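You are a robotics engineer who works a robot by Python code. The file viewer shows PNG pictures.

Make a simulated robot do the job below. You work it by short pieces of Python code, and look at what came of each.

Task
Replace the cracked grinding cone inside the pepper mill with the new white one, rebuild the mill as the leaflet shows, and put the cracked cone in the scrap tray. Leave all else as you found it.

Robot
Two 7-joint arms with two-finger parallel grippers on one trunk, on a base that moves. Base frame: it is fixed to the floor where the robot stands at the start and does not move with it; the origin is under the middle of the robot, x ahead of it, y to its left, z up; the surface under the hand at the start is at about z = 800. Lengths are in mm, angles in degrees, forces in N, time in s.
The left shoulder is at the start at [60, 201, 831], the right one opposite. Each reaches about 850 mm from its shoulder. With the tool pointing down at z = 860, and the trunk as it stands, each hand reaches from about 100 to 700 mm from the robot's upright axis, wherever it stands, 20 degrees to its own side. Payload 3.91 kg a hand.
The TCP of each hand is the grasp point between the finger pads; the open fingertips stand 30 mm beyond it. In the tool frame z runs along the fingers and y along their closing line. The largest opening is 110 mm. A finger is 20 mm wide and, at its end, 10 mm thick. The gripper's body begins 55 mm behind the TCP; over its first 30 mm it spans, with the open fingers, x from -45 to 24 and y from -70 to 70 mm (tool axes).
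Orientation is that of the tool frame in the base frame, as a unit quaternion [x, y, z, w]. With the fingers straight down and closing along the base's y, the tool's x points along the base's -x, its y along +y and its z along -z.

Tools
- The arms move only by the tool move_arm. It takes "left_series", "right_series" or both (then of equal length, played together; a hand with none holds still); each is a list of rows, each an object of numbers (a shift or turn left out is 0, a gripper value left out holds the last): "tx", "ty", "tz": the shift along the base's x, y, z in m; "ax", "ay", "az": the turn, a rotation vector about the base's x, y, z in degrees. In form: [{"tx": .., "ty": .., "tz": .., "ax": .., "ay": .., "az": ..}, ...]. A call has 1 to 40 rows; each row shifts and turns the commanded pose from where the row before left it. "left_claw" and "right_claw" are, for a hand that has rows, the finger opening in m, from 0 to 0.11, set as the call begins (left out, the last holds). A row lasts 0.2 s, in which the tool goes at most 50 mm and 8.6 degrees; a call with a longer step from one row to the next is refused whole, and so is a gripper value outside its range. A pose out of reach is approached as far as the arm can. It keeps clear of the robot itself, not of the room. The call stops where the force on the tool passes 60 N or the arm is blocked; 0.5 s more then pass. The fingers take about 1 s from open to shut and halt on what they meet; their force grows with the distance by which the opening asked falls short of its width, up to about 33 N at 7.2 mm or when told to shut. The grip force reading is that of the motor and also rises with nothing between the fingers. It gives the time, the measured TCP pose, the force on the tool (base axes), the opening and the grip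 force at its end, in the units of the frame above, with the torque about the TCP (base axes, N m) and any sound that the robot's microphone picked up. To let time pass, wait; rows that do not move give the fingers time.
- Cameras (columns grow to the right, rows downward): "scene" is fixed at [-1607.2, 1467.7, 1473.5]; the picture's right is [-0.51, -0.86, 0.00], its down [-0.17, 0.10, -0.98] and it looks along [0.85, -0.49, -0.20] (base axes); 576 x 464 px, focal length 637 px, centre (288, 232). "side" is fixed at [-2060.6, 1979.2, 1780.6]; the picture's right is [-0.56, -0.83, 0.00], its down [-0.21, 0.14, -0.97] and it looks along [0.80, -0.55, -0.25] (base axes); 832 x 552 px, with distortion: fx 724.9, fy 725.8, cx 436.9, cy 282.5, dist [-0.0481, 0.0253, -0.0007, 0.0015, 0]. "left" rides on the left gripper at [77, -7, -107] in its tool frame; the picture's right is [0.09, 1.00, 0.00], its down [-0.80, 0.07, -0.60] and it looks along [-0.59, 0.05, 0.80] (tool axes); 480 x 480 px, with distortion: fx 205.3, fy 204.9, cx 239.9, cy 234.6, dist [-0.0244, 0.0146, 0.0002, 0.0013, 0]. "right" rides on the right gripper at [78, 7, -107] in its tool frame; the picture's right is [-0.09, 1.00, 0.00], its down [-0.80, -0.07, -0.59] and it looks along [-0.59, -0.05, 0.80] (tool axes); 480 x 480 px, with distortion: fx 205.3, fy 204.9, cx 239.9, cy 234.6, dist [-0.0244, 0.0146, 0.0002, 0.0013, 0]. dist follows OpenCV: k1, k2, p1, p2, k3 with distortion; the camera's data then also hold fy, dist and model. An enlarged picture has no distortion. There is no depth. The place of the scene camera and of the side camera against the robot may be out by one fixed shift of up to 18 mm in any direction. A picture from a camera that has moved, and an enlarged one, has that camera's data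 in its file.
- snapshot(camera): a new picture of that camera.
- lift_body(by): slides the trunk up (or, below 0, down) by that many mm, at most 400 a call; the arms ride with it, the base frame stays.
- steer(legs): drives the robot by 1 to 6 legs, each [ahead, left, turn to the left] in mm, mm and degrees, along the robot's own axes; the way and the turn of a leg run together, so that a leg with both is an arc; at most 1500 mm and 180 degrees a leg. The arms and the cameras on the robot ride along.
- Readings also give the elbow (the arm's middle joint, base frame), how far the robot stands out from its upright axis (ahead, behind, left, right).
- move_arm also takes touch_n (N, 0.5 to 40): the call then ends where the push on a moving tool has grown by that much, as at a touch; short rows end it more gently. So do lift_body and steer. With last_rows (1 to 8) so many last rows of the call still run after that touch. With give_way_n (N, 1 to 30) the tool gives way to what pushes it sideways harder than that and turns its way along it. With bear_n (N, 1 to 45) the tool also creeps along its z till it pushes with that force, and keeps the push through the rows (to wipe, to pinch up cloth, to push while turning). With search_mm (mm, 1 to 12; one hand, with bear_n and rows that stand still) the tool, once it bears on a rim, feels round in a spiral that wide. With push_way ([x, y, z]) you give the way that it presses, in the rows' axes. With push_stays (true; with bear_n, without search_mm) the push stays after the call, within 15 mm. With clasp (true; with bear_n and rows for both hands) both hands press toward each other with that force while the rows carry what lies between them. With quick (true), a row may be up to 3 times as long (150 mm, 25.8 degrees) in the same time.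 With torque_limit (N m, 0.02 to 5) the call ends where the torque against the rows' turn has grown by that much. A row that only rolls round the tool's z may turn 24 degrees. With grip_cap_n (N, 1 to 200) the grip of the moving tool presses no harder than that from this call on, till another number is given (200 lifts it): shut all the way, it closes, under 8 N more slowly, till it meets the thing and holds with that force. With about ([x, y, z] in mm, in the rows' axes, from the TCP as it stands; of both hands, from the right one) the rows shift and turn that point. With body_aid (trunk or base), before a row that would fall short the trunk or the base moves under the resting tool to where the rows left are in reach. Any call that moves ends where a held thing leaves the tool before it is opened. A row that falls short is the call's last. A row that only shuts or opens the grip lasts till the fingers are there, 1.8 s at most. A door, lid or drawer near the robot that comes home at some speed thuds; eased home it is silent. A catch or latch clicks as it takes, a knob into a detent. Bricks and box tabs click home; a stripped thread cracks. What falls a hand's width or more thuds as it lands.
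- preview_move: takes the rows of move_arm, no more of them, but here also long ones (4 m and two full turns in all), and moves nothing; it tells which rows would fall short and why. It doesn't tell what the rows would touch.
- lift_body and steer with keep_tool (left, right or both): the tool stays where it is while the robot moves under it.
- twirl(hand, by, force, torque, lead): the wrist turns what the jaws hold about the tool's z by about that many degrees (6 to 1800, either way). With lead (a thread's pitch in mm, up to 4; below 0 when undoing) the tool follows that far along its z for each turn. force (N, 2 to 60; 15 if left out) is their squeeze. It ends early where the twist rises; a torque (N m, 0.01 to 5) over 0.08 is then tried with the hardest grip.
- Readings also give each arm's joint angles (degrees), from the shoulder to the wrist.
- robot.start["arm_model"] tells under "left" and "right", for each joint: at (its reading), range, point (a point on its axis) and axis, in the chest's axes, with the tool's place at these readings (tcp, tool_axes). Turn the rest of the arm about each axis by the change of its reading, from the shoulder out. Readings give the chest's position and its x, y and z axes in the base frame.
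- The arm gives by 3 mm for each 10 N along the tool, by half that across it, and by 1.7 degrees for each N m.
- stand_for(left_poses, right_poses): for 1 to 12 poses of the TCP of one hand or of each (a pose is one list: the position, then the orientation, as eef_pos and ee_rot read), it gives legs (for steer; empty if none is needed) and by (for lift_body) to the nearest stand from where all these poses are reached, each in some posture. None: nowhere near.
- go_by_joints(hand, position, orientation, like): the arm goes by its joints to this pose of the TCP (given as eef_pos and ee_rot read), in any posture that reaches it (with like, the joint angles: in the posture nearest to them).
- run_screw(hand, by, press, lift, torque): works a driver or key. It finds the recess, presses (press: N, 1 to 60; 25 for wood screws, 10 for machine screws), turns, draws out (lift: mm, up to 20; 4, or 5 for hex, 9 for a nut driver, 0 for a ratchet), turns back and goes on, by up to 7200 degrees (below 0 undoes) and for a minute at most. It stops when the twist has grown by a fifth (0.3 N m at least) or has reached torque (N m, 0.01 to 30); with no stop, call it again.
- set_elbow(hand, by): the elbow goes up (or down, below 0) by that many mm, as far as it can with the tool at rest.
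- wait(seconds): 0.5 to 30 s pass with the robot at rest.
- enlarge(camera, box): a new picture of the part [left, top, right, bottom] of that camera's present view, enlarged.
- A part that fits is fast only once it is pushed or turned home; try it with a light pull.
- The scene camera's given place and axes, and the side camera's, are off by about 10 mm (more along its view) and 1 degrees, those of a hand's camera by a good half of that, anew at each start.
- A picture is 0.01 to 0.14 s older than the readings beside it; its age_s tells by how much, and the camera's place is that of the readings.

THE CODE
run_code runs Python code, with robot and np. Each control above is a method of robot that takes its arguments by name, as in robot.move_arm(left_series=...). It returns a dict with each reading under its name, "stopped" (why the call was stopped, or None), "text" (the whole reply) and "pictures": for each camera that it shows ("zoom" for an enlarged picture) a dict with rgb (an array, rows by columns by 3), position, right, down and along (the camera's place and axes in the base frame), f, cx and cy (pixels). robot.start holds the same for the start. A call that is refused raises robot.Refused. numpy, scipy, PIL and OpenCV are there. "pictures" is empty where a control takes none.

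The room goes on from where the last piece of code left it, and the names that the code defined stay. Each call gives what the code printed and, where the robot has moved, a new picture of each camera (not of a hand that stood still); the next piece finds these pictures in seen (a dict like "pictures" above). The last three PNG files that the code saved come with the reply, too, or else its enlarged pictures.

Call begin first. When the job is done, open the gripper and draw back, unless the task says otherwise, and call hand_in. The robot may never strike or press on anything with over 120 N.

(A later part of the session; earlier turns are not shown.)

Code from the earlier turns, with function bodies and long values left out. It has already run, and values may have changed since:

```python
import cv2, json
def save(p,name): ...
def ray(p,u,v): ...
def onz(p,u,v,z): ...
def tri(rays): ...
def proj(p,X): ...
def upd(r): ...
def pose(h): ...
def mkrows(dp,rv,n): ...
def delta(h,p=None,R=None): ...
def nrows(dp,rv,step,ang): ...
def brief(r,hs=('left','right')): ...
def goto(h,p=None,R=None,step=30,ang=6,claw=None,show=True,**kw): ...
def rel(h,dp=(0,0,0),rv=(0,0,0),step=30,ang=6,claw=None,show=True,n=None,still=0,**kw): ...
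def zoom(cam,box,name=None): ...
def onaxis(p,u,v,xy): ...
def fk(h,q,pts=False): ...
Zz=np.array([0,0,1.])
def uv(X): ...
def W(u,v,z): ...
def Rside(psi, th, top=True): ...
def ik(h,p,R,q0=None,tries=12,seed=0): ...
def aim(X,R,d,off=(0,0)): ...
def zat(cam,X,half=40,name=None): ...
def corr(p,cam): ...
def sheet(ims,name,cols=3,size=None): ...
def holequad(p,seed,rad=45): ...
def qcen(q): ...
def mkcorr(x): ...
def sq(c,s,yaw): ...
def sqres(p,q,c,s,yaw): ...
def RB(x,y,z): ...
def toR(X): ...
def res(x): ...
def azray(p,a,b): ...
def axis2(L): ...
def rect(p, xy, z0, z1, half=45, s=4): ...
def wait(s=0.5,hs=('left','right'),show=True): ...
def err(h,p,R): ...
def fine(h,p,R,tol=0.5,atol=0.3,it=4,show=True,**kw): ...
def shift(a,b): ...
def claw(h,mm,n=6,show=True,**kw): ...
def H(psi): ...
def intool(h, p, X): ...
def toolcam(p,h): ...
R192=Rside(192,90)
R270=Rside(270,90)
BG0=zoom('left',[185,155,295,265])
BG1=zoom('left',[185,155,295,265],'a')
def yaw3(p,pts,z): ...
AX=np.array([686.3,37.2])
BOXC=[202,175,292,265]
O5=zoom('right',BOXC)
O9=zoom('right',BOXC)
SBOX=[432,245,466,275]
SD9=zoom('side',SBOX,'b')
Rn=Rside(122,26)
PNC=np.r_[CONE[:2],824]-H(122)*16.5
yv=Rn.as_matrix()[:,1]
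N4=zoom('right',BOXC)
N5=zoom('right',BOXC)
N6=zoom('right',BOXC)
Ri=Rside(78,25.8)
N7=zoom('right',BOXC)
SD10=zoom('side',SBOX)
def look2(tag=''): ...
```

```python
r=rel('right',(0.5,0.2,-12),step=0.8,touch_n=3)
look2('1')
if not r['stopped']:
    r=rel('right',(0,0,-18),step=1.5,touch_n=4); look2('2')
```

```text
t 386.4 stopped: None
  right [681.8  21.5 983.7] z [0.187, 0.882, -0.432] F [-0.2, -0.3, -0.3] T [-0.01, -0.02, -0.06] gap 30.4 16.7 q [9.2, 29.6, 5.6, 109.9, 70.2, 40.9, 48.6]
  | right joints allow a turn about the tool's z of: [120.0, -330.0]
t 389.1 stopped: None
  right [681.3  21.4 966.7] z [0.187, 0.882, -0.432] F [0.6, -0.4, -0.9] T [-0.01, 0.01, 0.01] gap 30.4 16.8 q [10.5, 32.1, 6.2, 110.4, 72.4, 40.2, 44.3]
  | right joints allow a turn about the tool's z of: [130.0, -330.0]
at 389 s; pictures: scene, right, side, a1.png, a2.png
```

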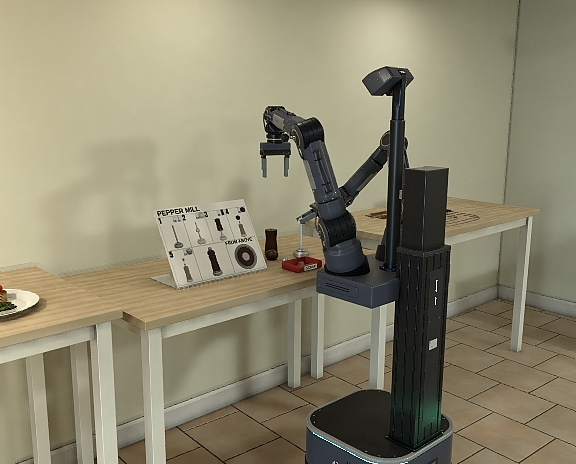

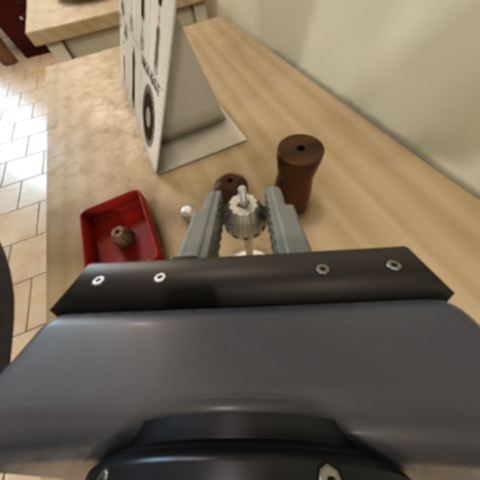

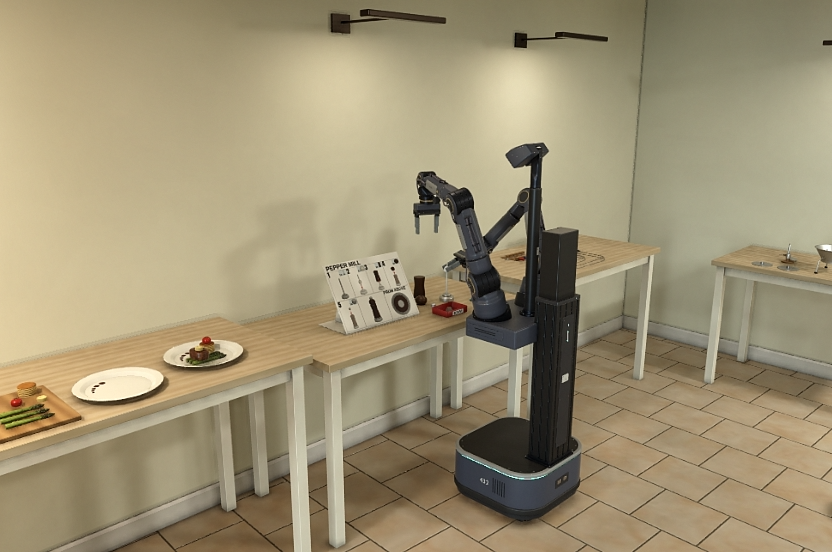

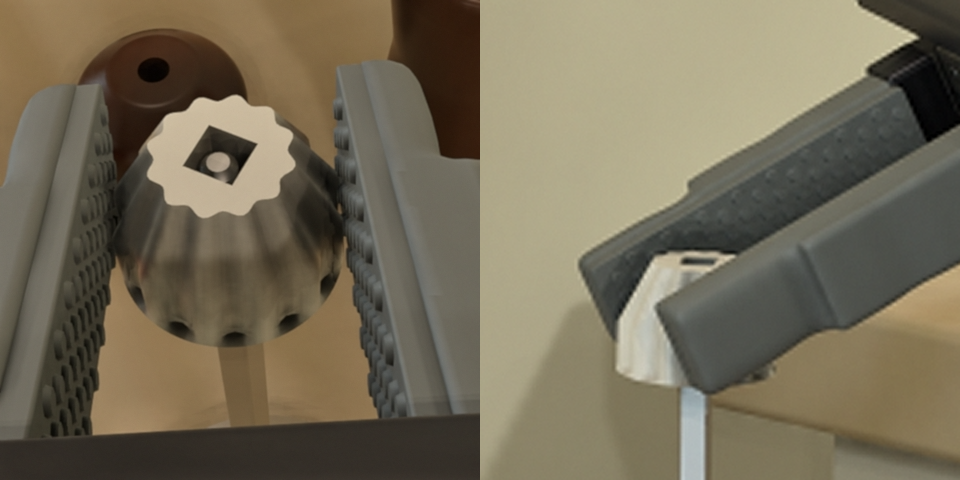

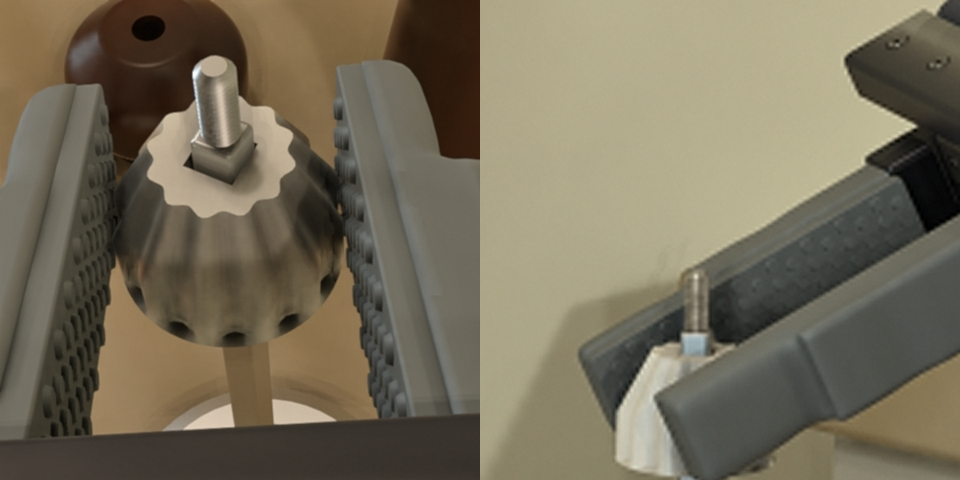

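```python
r=rel('right',(0.3,0.3,-50),step=3,touch_n=5)
if not r['stopped']: r=rel('right',(0,0,-52),step=3,touch_n=5)
if not r['stopped']: r=rel('right',(0,0,-20),step=1,touch_n=4)
N8=zoom('right',BOXC); sheet([O5,N8],'a',2)
zoom('side',[425,270,470,310],'b')
```

```text
t 392.9 stopped: None
  right [683.7  22.4 916.5] z [0.187, 0.882, -0.432] F [0.4, -0.1, -0.2] T [0.01, 0.01, 0.02] gap 30.4 16.6 q [13.9, 39.4, 7.2, 110.3, 77.5, 39.0, 33.5]
  | right joints allow a turn about the tool's z of: [140.0, -320.0]
t 396.9 stopped: None
  right [683.   21.9 863.2] z [0.185, 0.879, -0.44] F [-0.7, 1.1, 0.1] T [-0.05, -0.02, 0.02] gap 30.4 16.7 q [16.8, 47.2, 7.8, 109.0, 81.7, 37.9, 24.0]
  | right joints allow a turn about the tool's z of: [150.0, -320.0]
t 400.4 stopped: stopped in row 15 (right hand): the force on the tool changed by as much as was asked; the commanded pose now lies on the row's line, as far along as the tool got
  right [681.   22.  852.3] z [0.188, 0.878, -0.44] F [1.3, 1.4, -0.4] T [0.01, -0.05, -0.03] gap 30.4 16.3 q [17.6, 49.2, 7.9, 108.5, 82.6, 37.8, 21.5]
  | right joints allow a turn about the tool's z of: [150.0, -320.0]
  | stopped in row 15 (right hand): the force on the tool changed by as much as was asked; the commanded pose now lies on the row's line, as far along as the tool got
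at 400 s; pictures: scene, right, side, a.png, b.png
```

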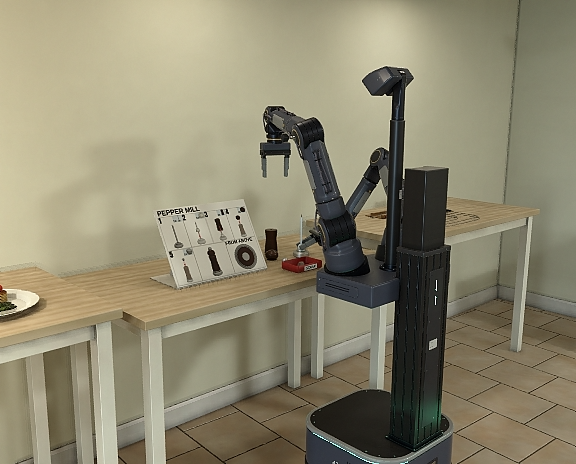

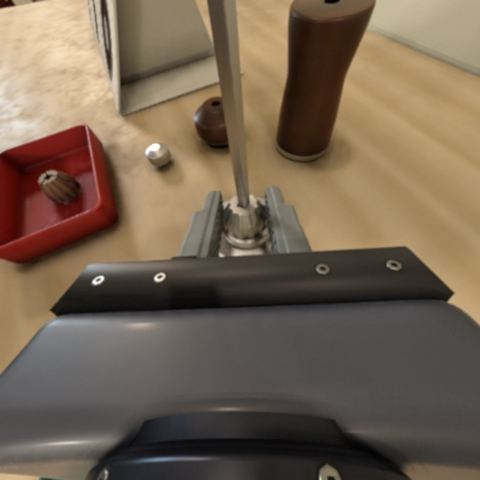

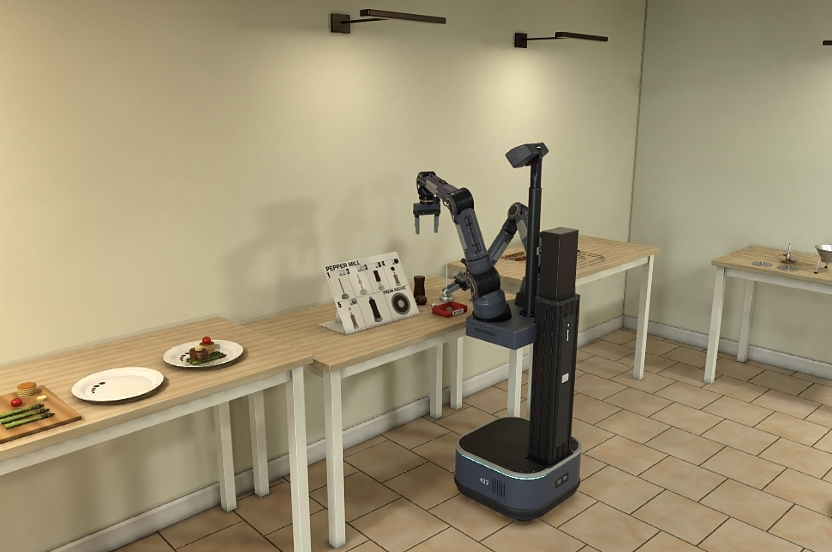

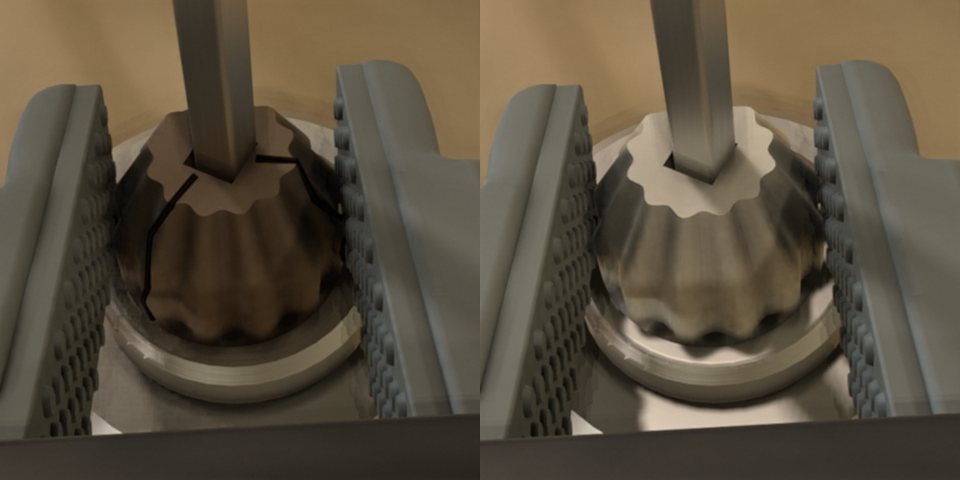

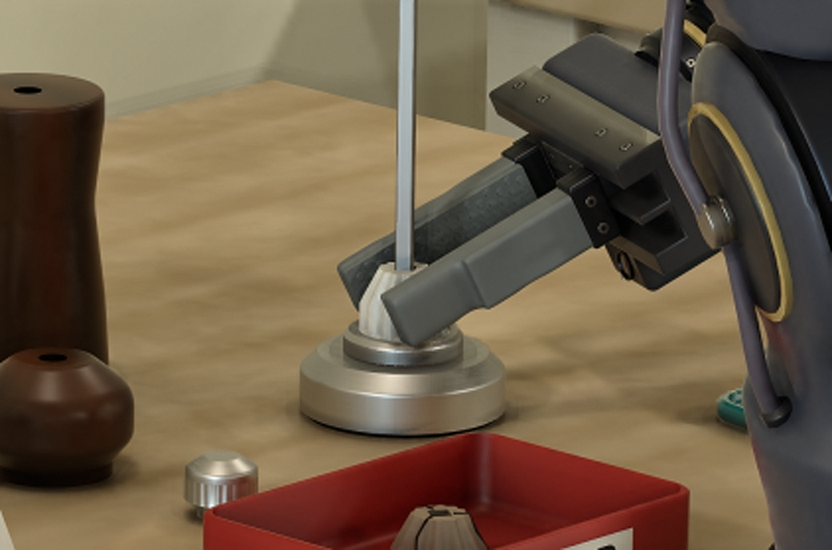

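```python
rel('right',(0,0,-2.5),n=3,still=2)
rel('right',(0,0,2),n=2,still=1,show=False)
claw('right',46,5)
rel('right',(0,0,10),step=4)
N9=zoom('right',BOXC,'a')
p0,_=pose('right')
goto('right',p0-H(78)*70+Zz*30,Ri,step=15,claw=110)
Rview=Rside(72,8)
goto('right',np.r_[AX,950]-H(72)*125,Rview,step=20,ang=5)
T3=zat('right',np.r_[AX,970],40,'c')
zoom('side',[425,270,470,310],'b')
```

```text
t 401.5 stopped: None
  right [681.   22.  852.2] z [0.188, 0.88, -0.436] F [-0.1, 0.0, 6.0] T [0.05, -0.05, 0.01] gap 30.4 16.3 q [17.6, 49.4, 8.0, 108.4, 82.6, 37.9, 21.4]
  | right joints allow a turn about the tool's z of: [150.0, -320.0]
t 403.8 stopped: None
  right [682.   22.8 851.5] z [0.186, 0.879, -0.439] F [-1.2, 0.3, 0.5] T [-0.01, 0.01, 0.03] gap 46.3 0.2 q [17.6, 49.5, 7.9, 108.2, 82.4, 37.9, 21.8]
  | right joints allow a turn about the tool's z of: [150.0, -320.0]
t 405.0 stopped: None
  right [682.   21.8 861.3] z [0.186, 0.879, -0.439] F [-0.9, -0.2, 0.0] T [0.0, 0.02, 0.03] gap 46.3 0.0 q [17.1, 47.9, 7.9, 108.7, 81.7, 37.9, 23.5]
  | right joints allow a turn about the tool's z of: [150.0, -320.0]
t 406.6 stopped: None
  right [667.2 -46.4 891.7] z [0.188, 0.882, -0.433] F [-0.3, 0.0, -0.3] T [0.01, -0.01, 0.01] gap 110.0 0.1 q [22.4, 38.1, 3.5, 113.1, 72.4, 45.9, 28.6]
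  | right joints allow a turn about the tool's z of: [140.0, -310.0]
t 407.9 stopped: None
  right [649.3 -82.7 953.3] z [0.304, 0.942, -0.141] F [0.5, 0.8, 0.6] T [0.03, -0.01, 0.02] gap 110.0 0.0 q [34.2, 33.2, 6.9, 119.8, 80.3, 62.3, 19.7]
  | right joints allow a turn about the tool's z of: [150.0, -190.0]
at 408 s; pictures: scene, right, side, a.png, c.png, b.png
```

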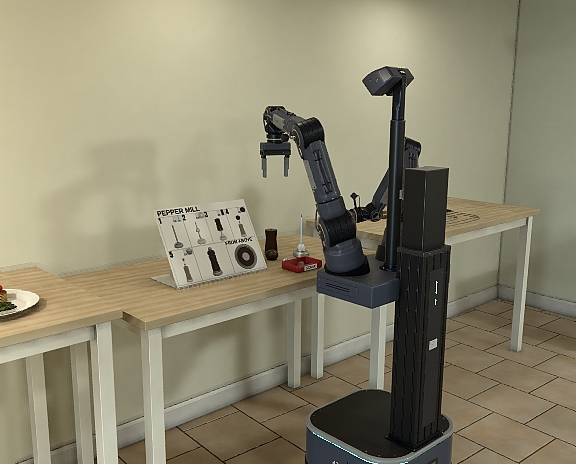

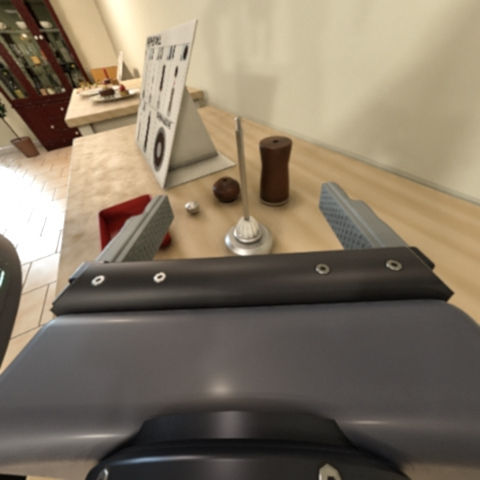

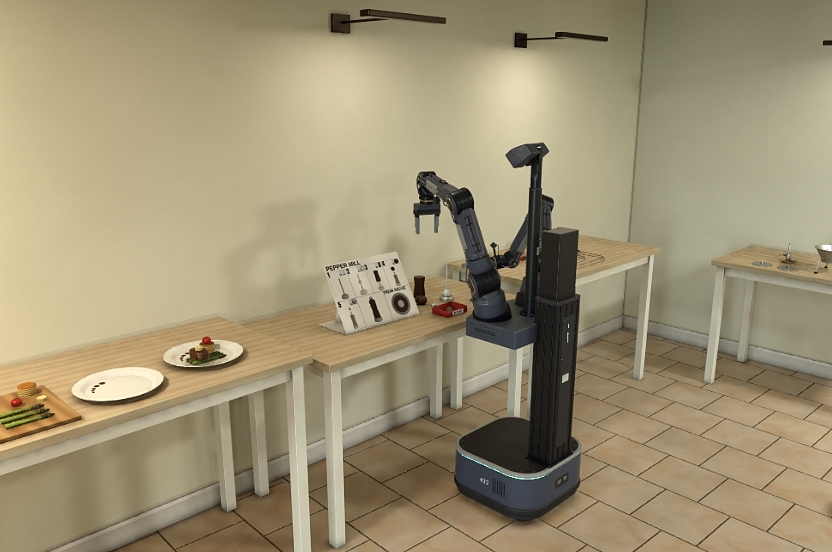

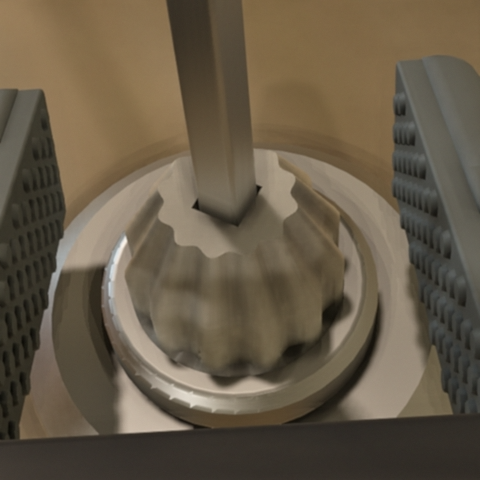

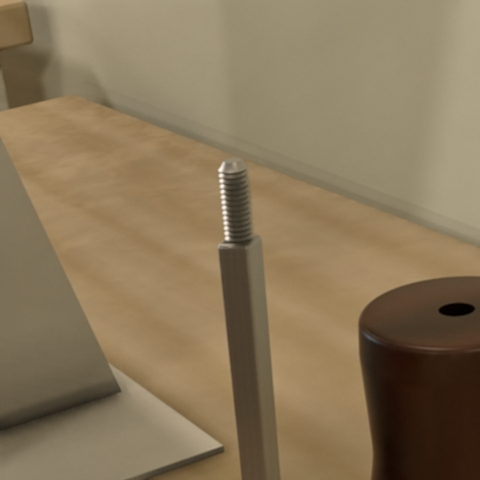

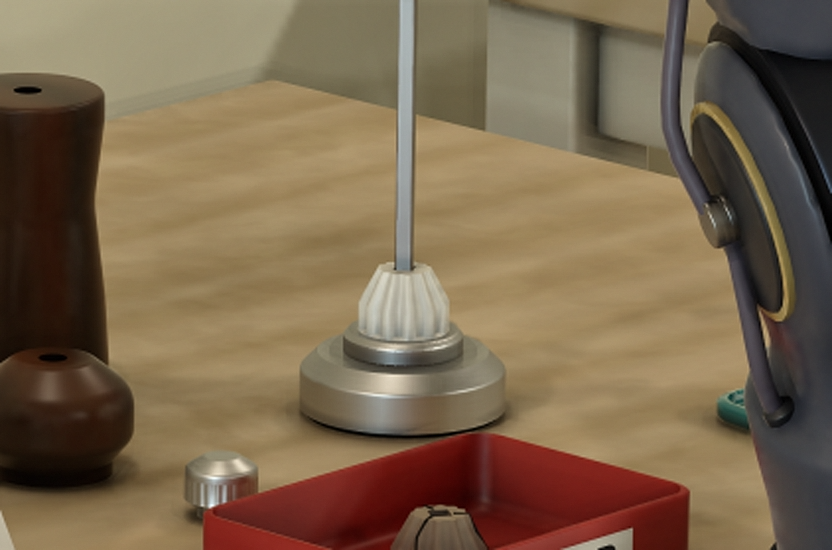

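```python
PBx=np.array([775.4,136.7])
goto('left',RB(540,40,1080),R192,step=30,claw=76)
goto('left',np.r_[PBx,985],R192,step=20)
goto('left',np.r_[PBx,945],R192,step=12)
goto('left',np.r_[PBx,916],R192,step=6)
BB=[185,155,295,265]
BG3=zoom('left',BB); sheet([BG1,BG3],'a',2)
```

```text
t 409.9 stopped: None
  left [ 691.5  140.3 1080.2] z [-0.002, -0.0, -1.0] F [-0.3, 0.4, 0.7] T [0.02, 0.0, -0.04] gap 75.9 0.1 q [-31.0, 43.6, -8.0, 57.9, -12.6, 87.3, 25.9]
  | left joints allow a turn about the tool's z of: [210.0, -160.0]
t 411.7 stopped: None
  left [776.2 139.4 985. ] z [-0.004, -0.002, -1.0] F [0.7, 0.0, -0.2] T [0.0, -0.01, -0.02] gap 75.9 0.1 q [-24.8, 63.1, -7.7, 39.2, -11.8, 85.2, 22.1]
  | left joints allow a turn about the tool's z of: [200.0, -160.0]
t 412.8 stopped: None
  left [775.  136.8 946.3] z [0.004, 0.004, -1.0] F [0.0, -0.2, 0.6] T [-0.03, -0.04, 0.0] gap 75.9 0.1 q [-24.5, 64.1, -8.0, 44.7, -12.2, 78.6, 23.0]
  | left joints allow a turn about the tool's z of: [210.0, -160.0]
t 414.2 stopped: None
  left [775.2 138.8 914.8] z [-0.002, -0.0, -1.0] F [-0.5, 0.1, 1.4] T [0.02, 0.01, -0.01] gap 75.9 0.0 q [-23.4, 65.7, -8.0, 46.8, -11.9, 74.9, 23.5]
  | left joints allow a turn about the tool's z of: [210.0, -160.0]
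at 414 s; pictures: scene, left, side, a.png
```

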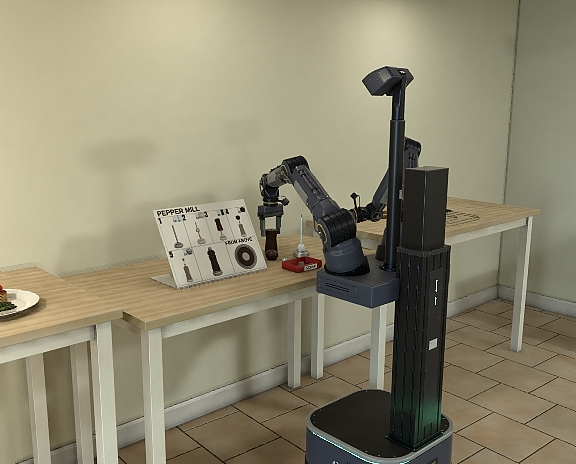

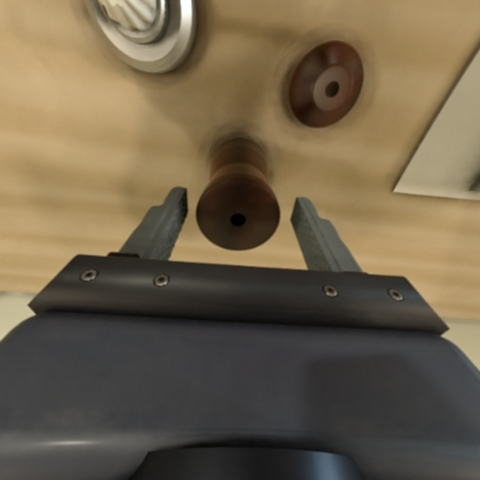

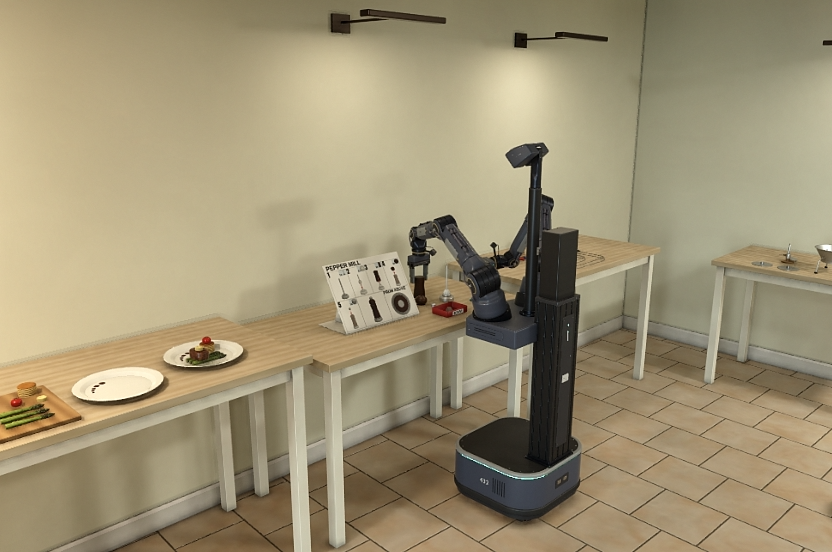

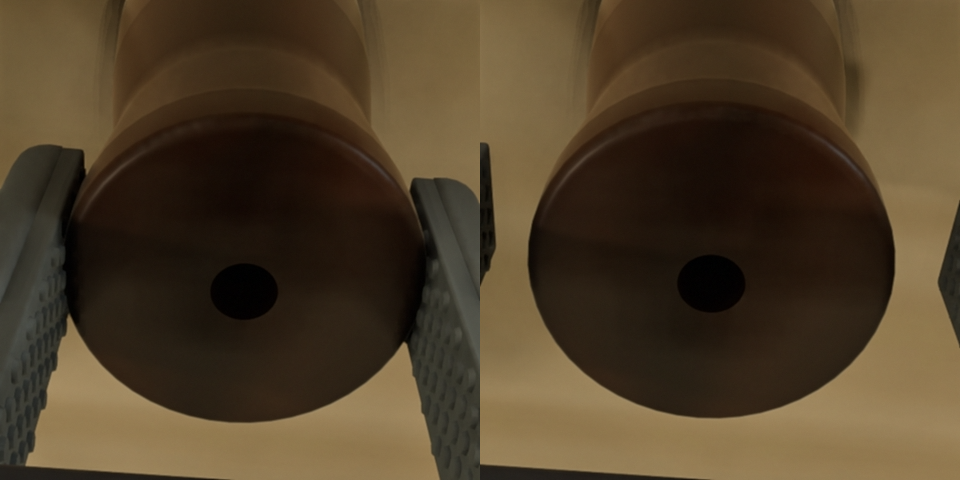

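```python
M=R192.as_matrix()
rel('left',-1.9*M[:,1]+0.9*M[:,0],n=2,still=2)
claw('left',60,3,show=False); claw('left',0,6,grip_cap_n=28)
BG4=zoom('left',BB)
rel('left',(0,0,75),step=10)
goto('left',RB(570,25,1030),R192,step=15)
goto('left',RB(550,30,1118),R192,step=20)
goto('left',np.r_[686.3,37.3,1118],R270,step=15,ang=6)
BG5=zoom('left',BB)
T4=zat('right',np.r_[AX,1000],60); SD=zoom('side',[425,225,470,285])
sheet([BG4,BG5,T4],'a'); save(SD,'b.png')
```

```text
t 415.1 stopped: None
  left [774.6 137.  913.9] z [0.0, 0.0, -1.0] F [-0.2, -0.2, 0.5] T [0.01, -0.01, 0.01] gap 75.9 0.0 q [-23.5, 65.7, -8.0, 46.9, -11.9, 74.7, 23.6]
  | left joints allow a turn about the tool's z of: [210.0, -160.0]
t 418.5 stopped: None
  left [773.6 135.6 916.2] z [0.004, -0.002, -1.0] F [0.5, -0.7, 2.5] T [-0.01, -0.06, 0.01] gap 52.1 25.2 q [-23.5, 65.3, -8.0, 47.6, -11.9, 74.1, 23.6]
  | left joints allow a turn about the tool's z of: [210.0, -160.0]
t 420.6 stopped: None
  left [774.2 134.8 991.6] z [0.002, -0.002, -1.0] F [-0.1, 0.2, -1.5] T [-0.03, 0.01, 0.01] gap 52.1 25.1 q [-25.5, 62.4, -7.8, 39.5, -11.6, 85.5, 22.9]
  | left joints allow a turn about the tool's z of: [200.0, -160.0]
t 422.0 stopped: None
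  left [ 725.8  135.5 1031. ] z [-0.002, 0.004, -1.0] F [-0.3, -0.1, -1.1] T [0.01, 0.0, 0.02] gap 52.1 24.8 q [-28.9, 51.1, -8.1, 54.0, -12.3, 83.5, 25.0]
  | left joints allow a turn about the tool's z of: [210.0, -160.0]
t 423.4 stopped: None
  left [ 702.4  136.  1117.8] z [0.002, 0.0, -1.0] F [-0.3, 0.1, -2.0] T [0.06, -0.06, -0.01] gap 52.1 25.0 q [-31.7, 46.2, -8.1, 47.5, -12.3, 95.1, 25.4]
  | left joints allow a turn about the tool's z of: [210.0, -160.0]
t 426.4 stopped: None
  left [ 688.4   38.9 1116.7] z [-0.006, 0.0, -1.0] F [-0.7, -0.3, -1.2] T [-0.01, 0.0, 0.0] gap 52.1 24.7 q [-45.6, 52.0, -21.1, 44.8, -0.6, 95.9, 108.4]
  | left joints allow a turn about the tool's z of: [300.0, -70.0]
at 426 s; pictures: scene, left, side, a.png, b.png
```

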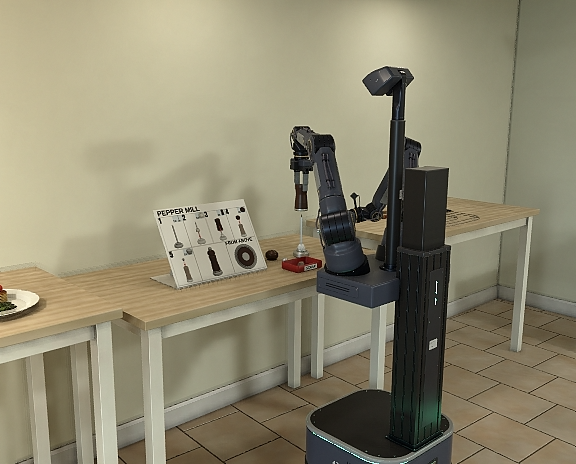

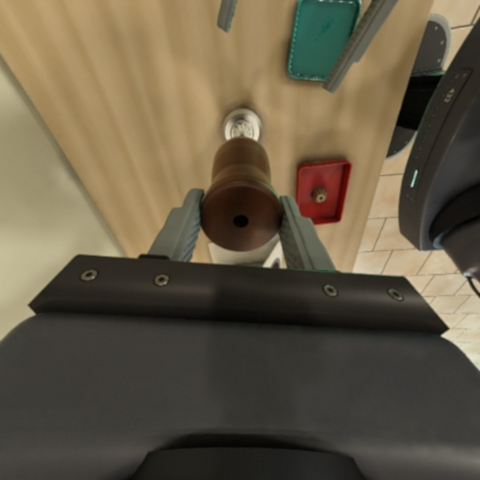

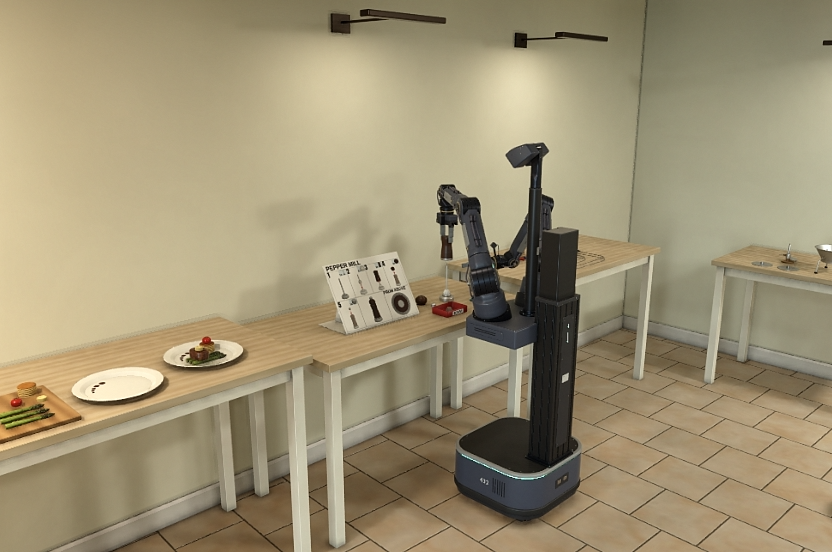

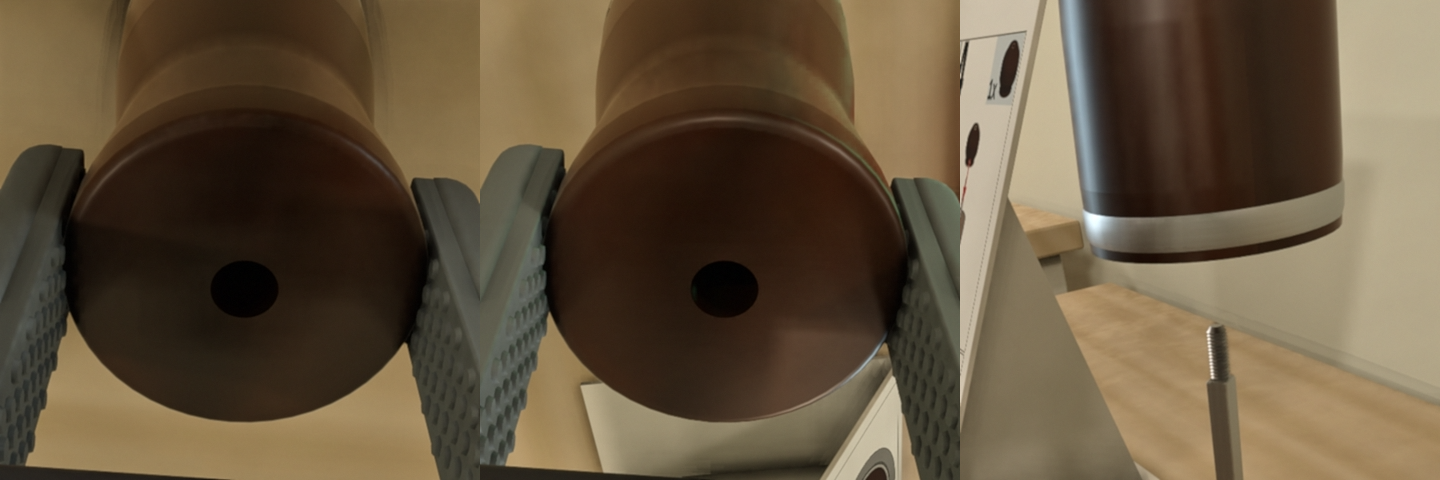

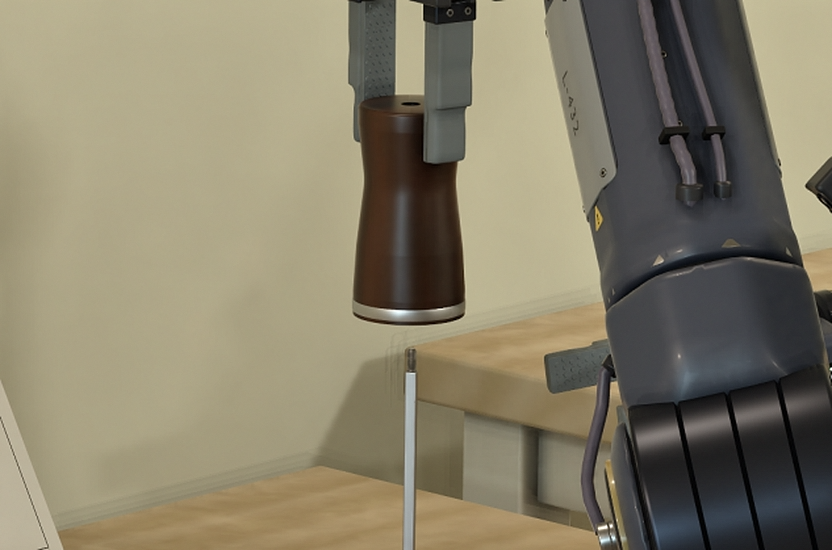

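```python
rel('left',(-1.6,-0.7,-8),step=3)
r=rel('left',(0,0,-70),step=2.5,touch_n=4)
T4=zat('right',np.r_[AX,950],80); SD=zoom('side',[415,240,480,310]); 
sheet([zoom('left',BB),T4],'a',2); save(SD,'b.png')
```

```text
t 427.3 stopped: None
  left [ 687.7   37.9 1108.7] z [-0.004, -0.001, -1.0] F [-0.3, 0.7, -1.8] T [0.03, 0.01, -0.01] gap 52.1 24.9 q [-45.9, 51.6, -21.1, 46.9, -0.7, 94.1, 108.4]
  | left joints allow a turn about the tool's z of: [300.0, -70.0]
t 433.2 stopped: None
  left [ 687.    37.1 1037.1] z [-0.004, -0.001, -1.0] F [-0.2, -0.1, -1.3] T [0.01, 0.01, 0.01] gap 52.1 25.0 q [-45.6, 52.1, -21.1, 59.1, -0.6, 81.4, 108.4]
  | left joints allow a turn about the tool's z of: [300.0, -80.0]
at 433 s; pictures: scene, left, side, a.png, b.png
```

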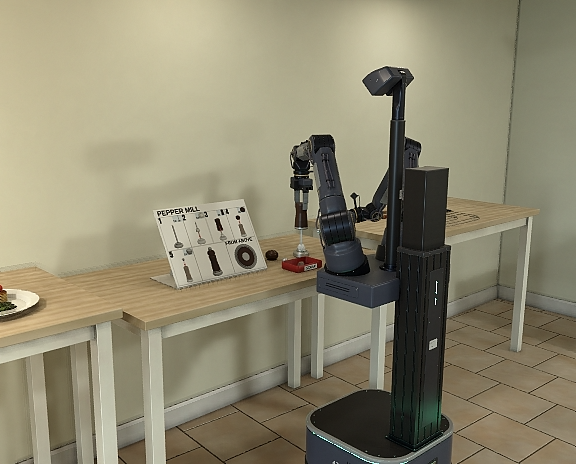

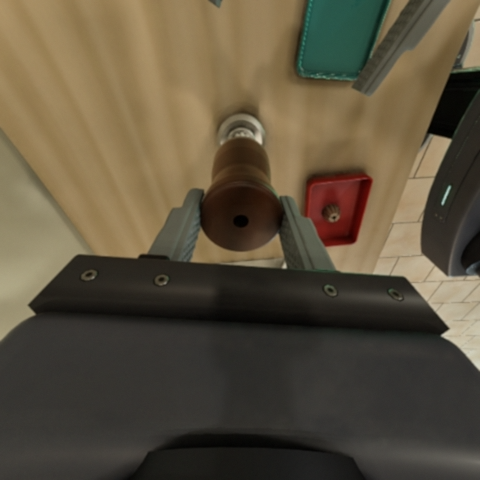

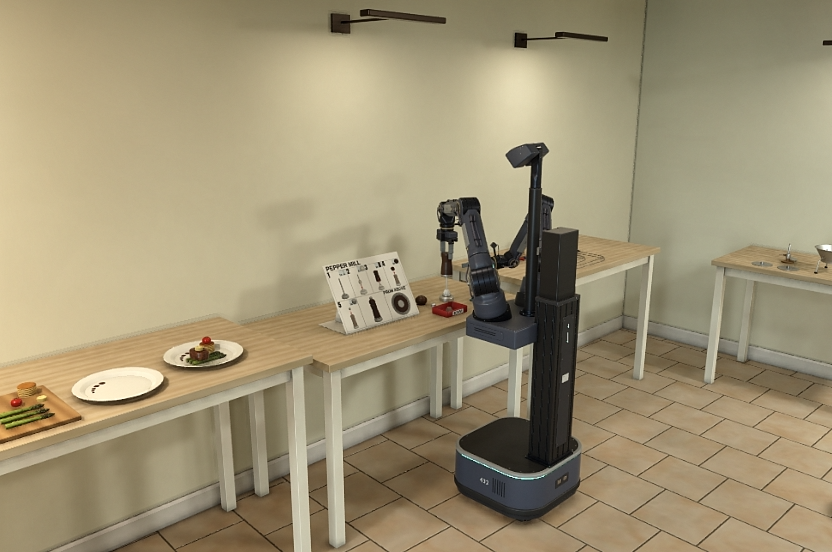

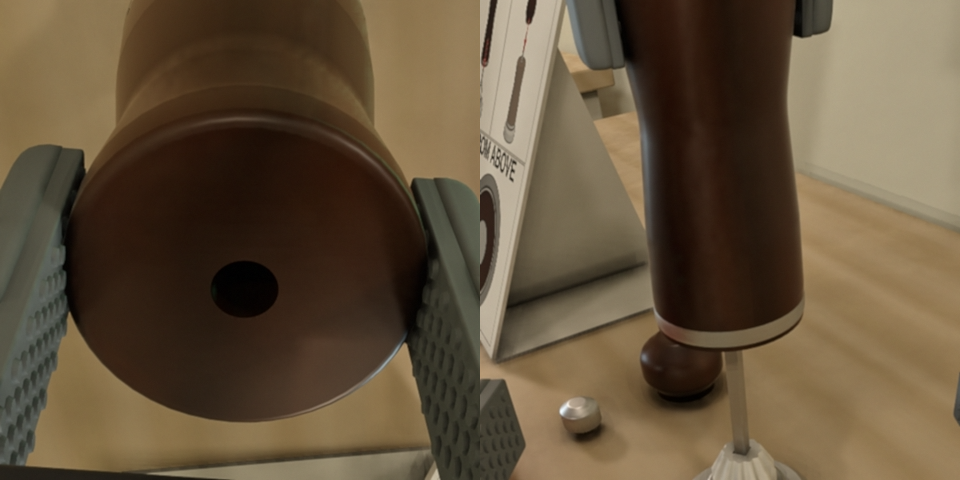

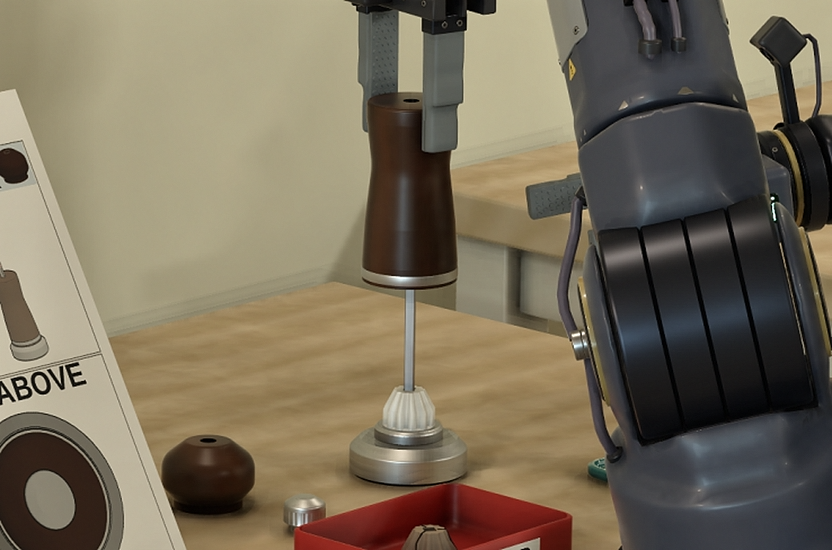

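```python
r=rel('left',(-0.3,0,-30),step=1.5,touch_n=4)
if not r['stopped']: r=rel('left',(0,0,-36),step=1.2,touch_n=4)
T4=zat('right',np.r_[AX,900],80); SD=zoom('side',[415,240,480,310]); 
sheet([zoom('left',BB),T4],'a',2); save(SD,'b.png')
```

```text
t 437.7 stopped: None
  left [ 685.9   39.8 1009. ] z [0.001, 0.004, -1.0] F [-0.4, -1.0, -1.5] T [-0.06, -0.01, -0.02] gap 52.1 25.2 q [-45.3, 53.0, -21.1, 62.8, -0.7, 76.6, 108.4]
  | left joints allow a turn about the tool's z of: [310.0, -90.0]
t 444.0 stopped: None
  left [686.1  37.7 973.7] z [0.003, 0.006, -1.0] F [-0.7, 0.4, -1.1] T [-0.01, 0.13, 0.0] gap 52.1 24.5 q [-44.6, 54.8, -20.9, 66.4, -0.4, 71.0, 108.3]
  | left joints allow a turn about the tool's z of: [310.0, -90.0]
at 444 s; pictures: scene, left, side, a.png, b.png
```

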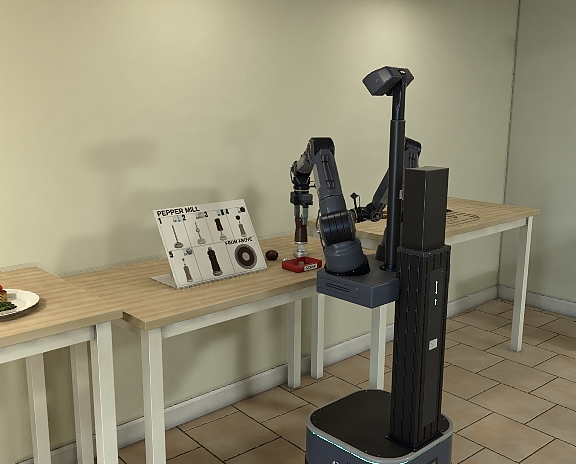

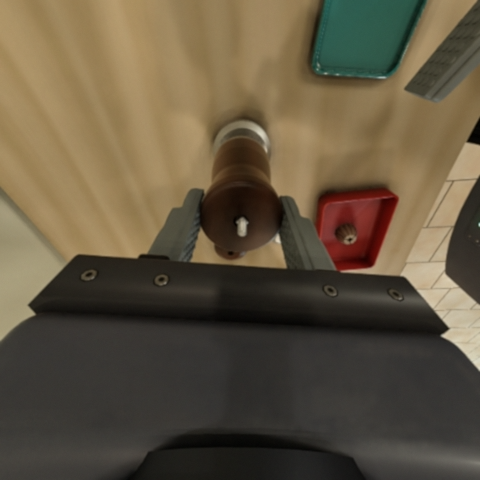

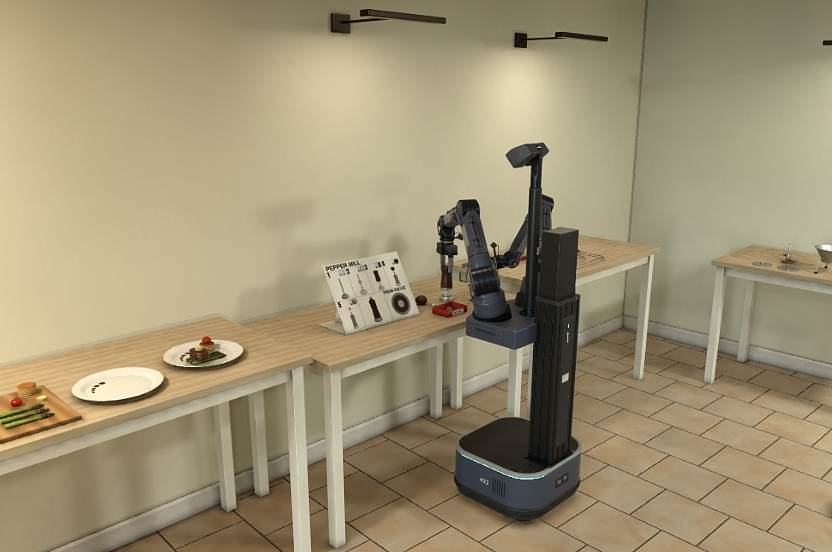

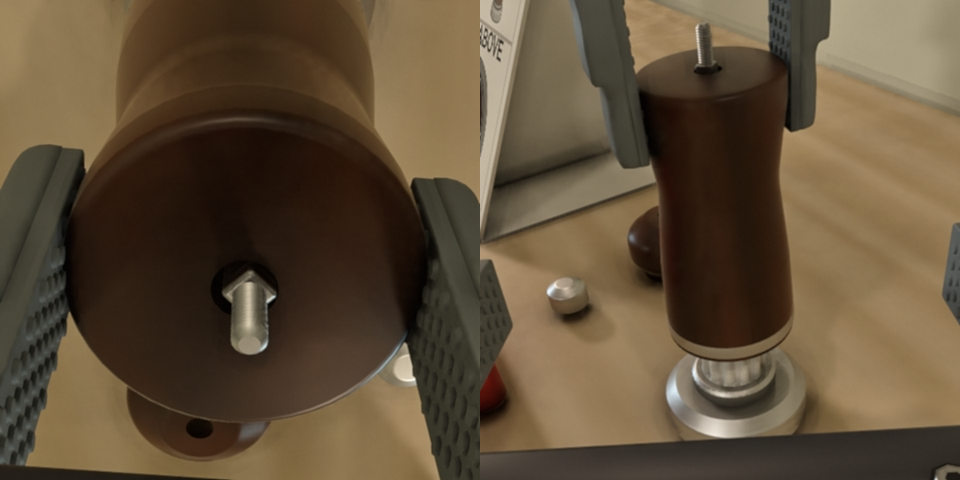

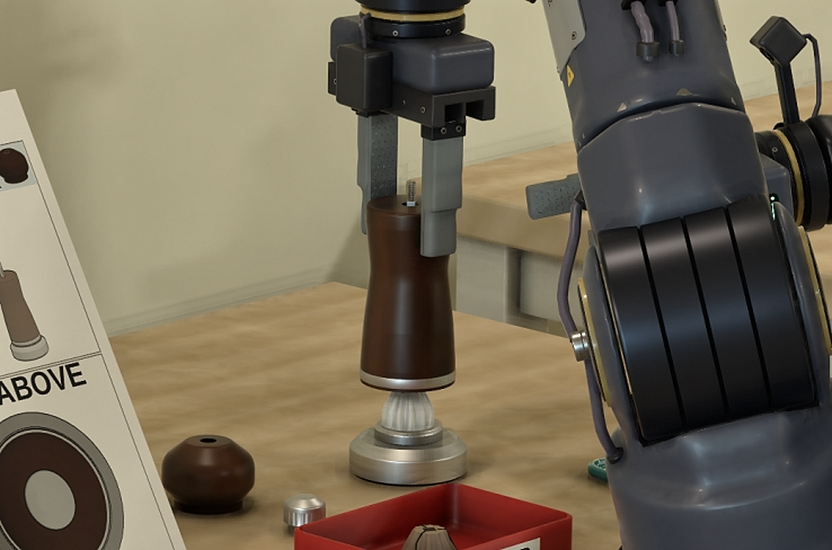

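```python
r=rel('left',(-0.8,-0.6,-20),step=1.5,touch_n=4)
if not r['stopped']: r=rel('left',(0,0,-24),step=1,touch_n=5)
T4=zat('right',np.r_[AX,830],45); SD=zoom('side',[415,245,480,310]); 
sheet([BG0,zoom('left',BB),T4],'a',3); save(SD,'b.png')
```

```text
t 447.2 stopped: None
  left [685.   39.  954.3] z [0.004, 0.001, -1.0] F [0.7, -0.3, -0.3] T [-0.01, -0.01, -0.03] gap 52.1 25.1 q [-44.4, 55.6, -20.9, 68.8, -0.3, 67.6, 108.3]
  | left joints allow a turn about the tool's z of: [310.0, -90.0]
t 451.6 stopped: stopped in row 19 (left hand): the force on the tool changed by as much as was asked; the commanded pose now lies on the row's line, as far along as the tool got
  left [684.3  37.6 937.1] z [0.001, 0.004, -1.0] F [0.0, 0.3, -1.0] T [-0.02, 0.03, -0.02] gap 52.1 24.6 q [-43.9, 56.9, -20.8, 69.5, -0.1, 65.7, 108.2]
  | left joints allow a turn about the tool's z of: [310.0, -90.0]
  | stopped in row 19 (left hand): the force on the tool changed by as much as was asked; the commanded pose now lies on the row's line, as far along as the tool got
at 452 s; pictures: scene, left, side, a.png, b.png
```

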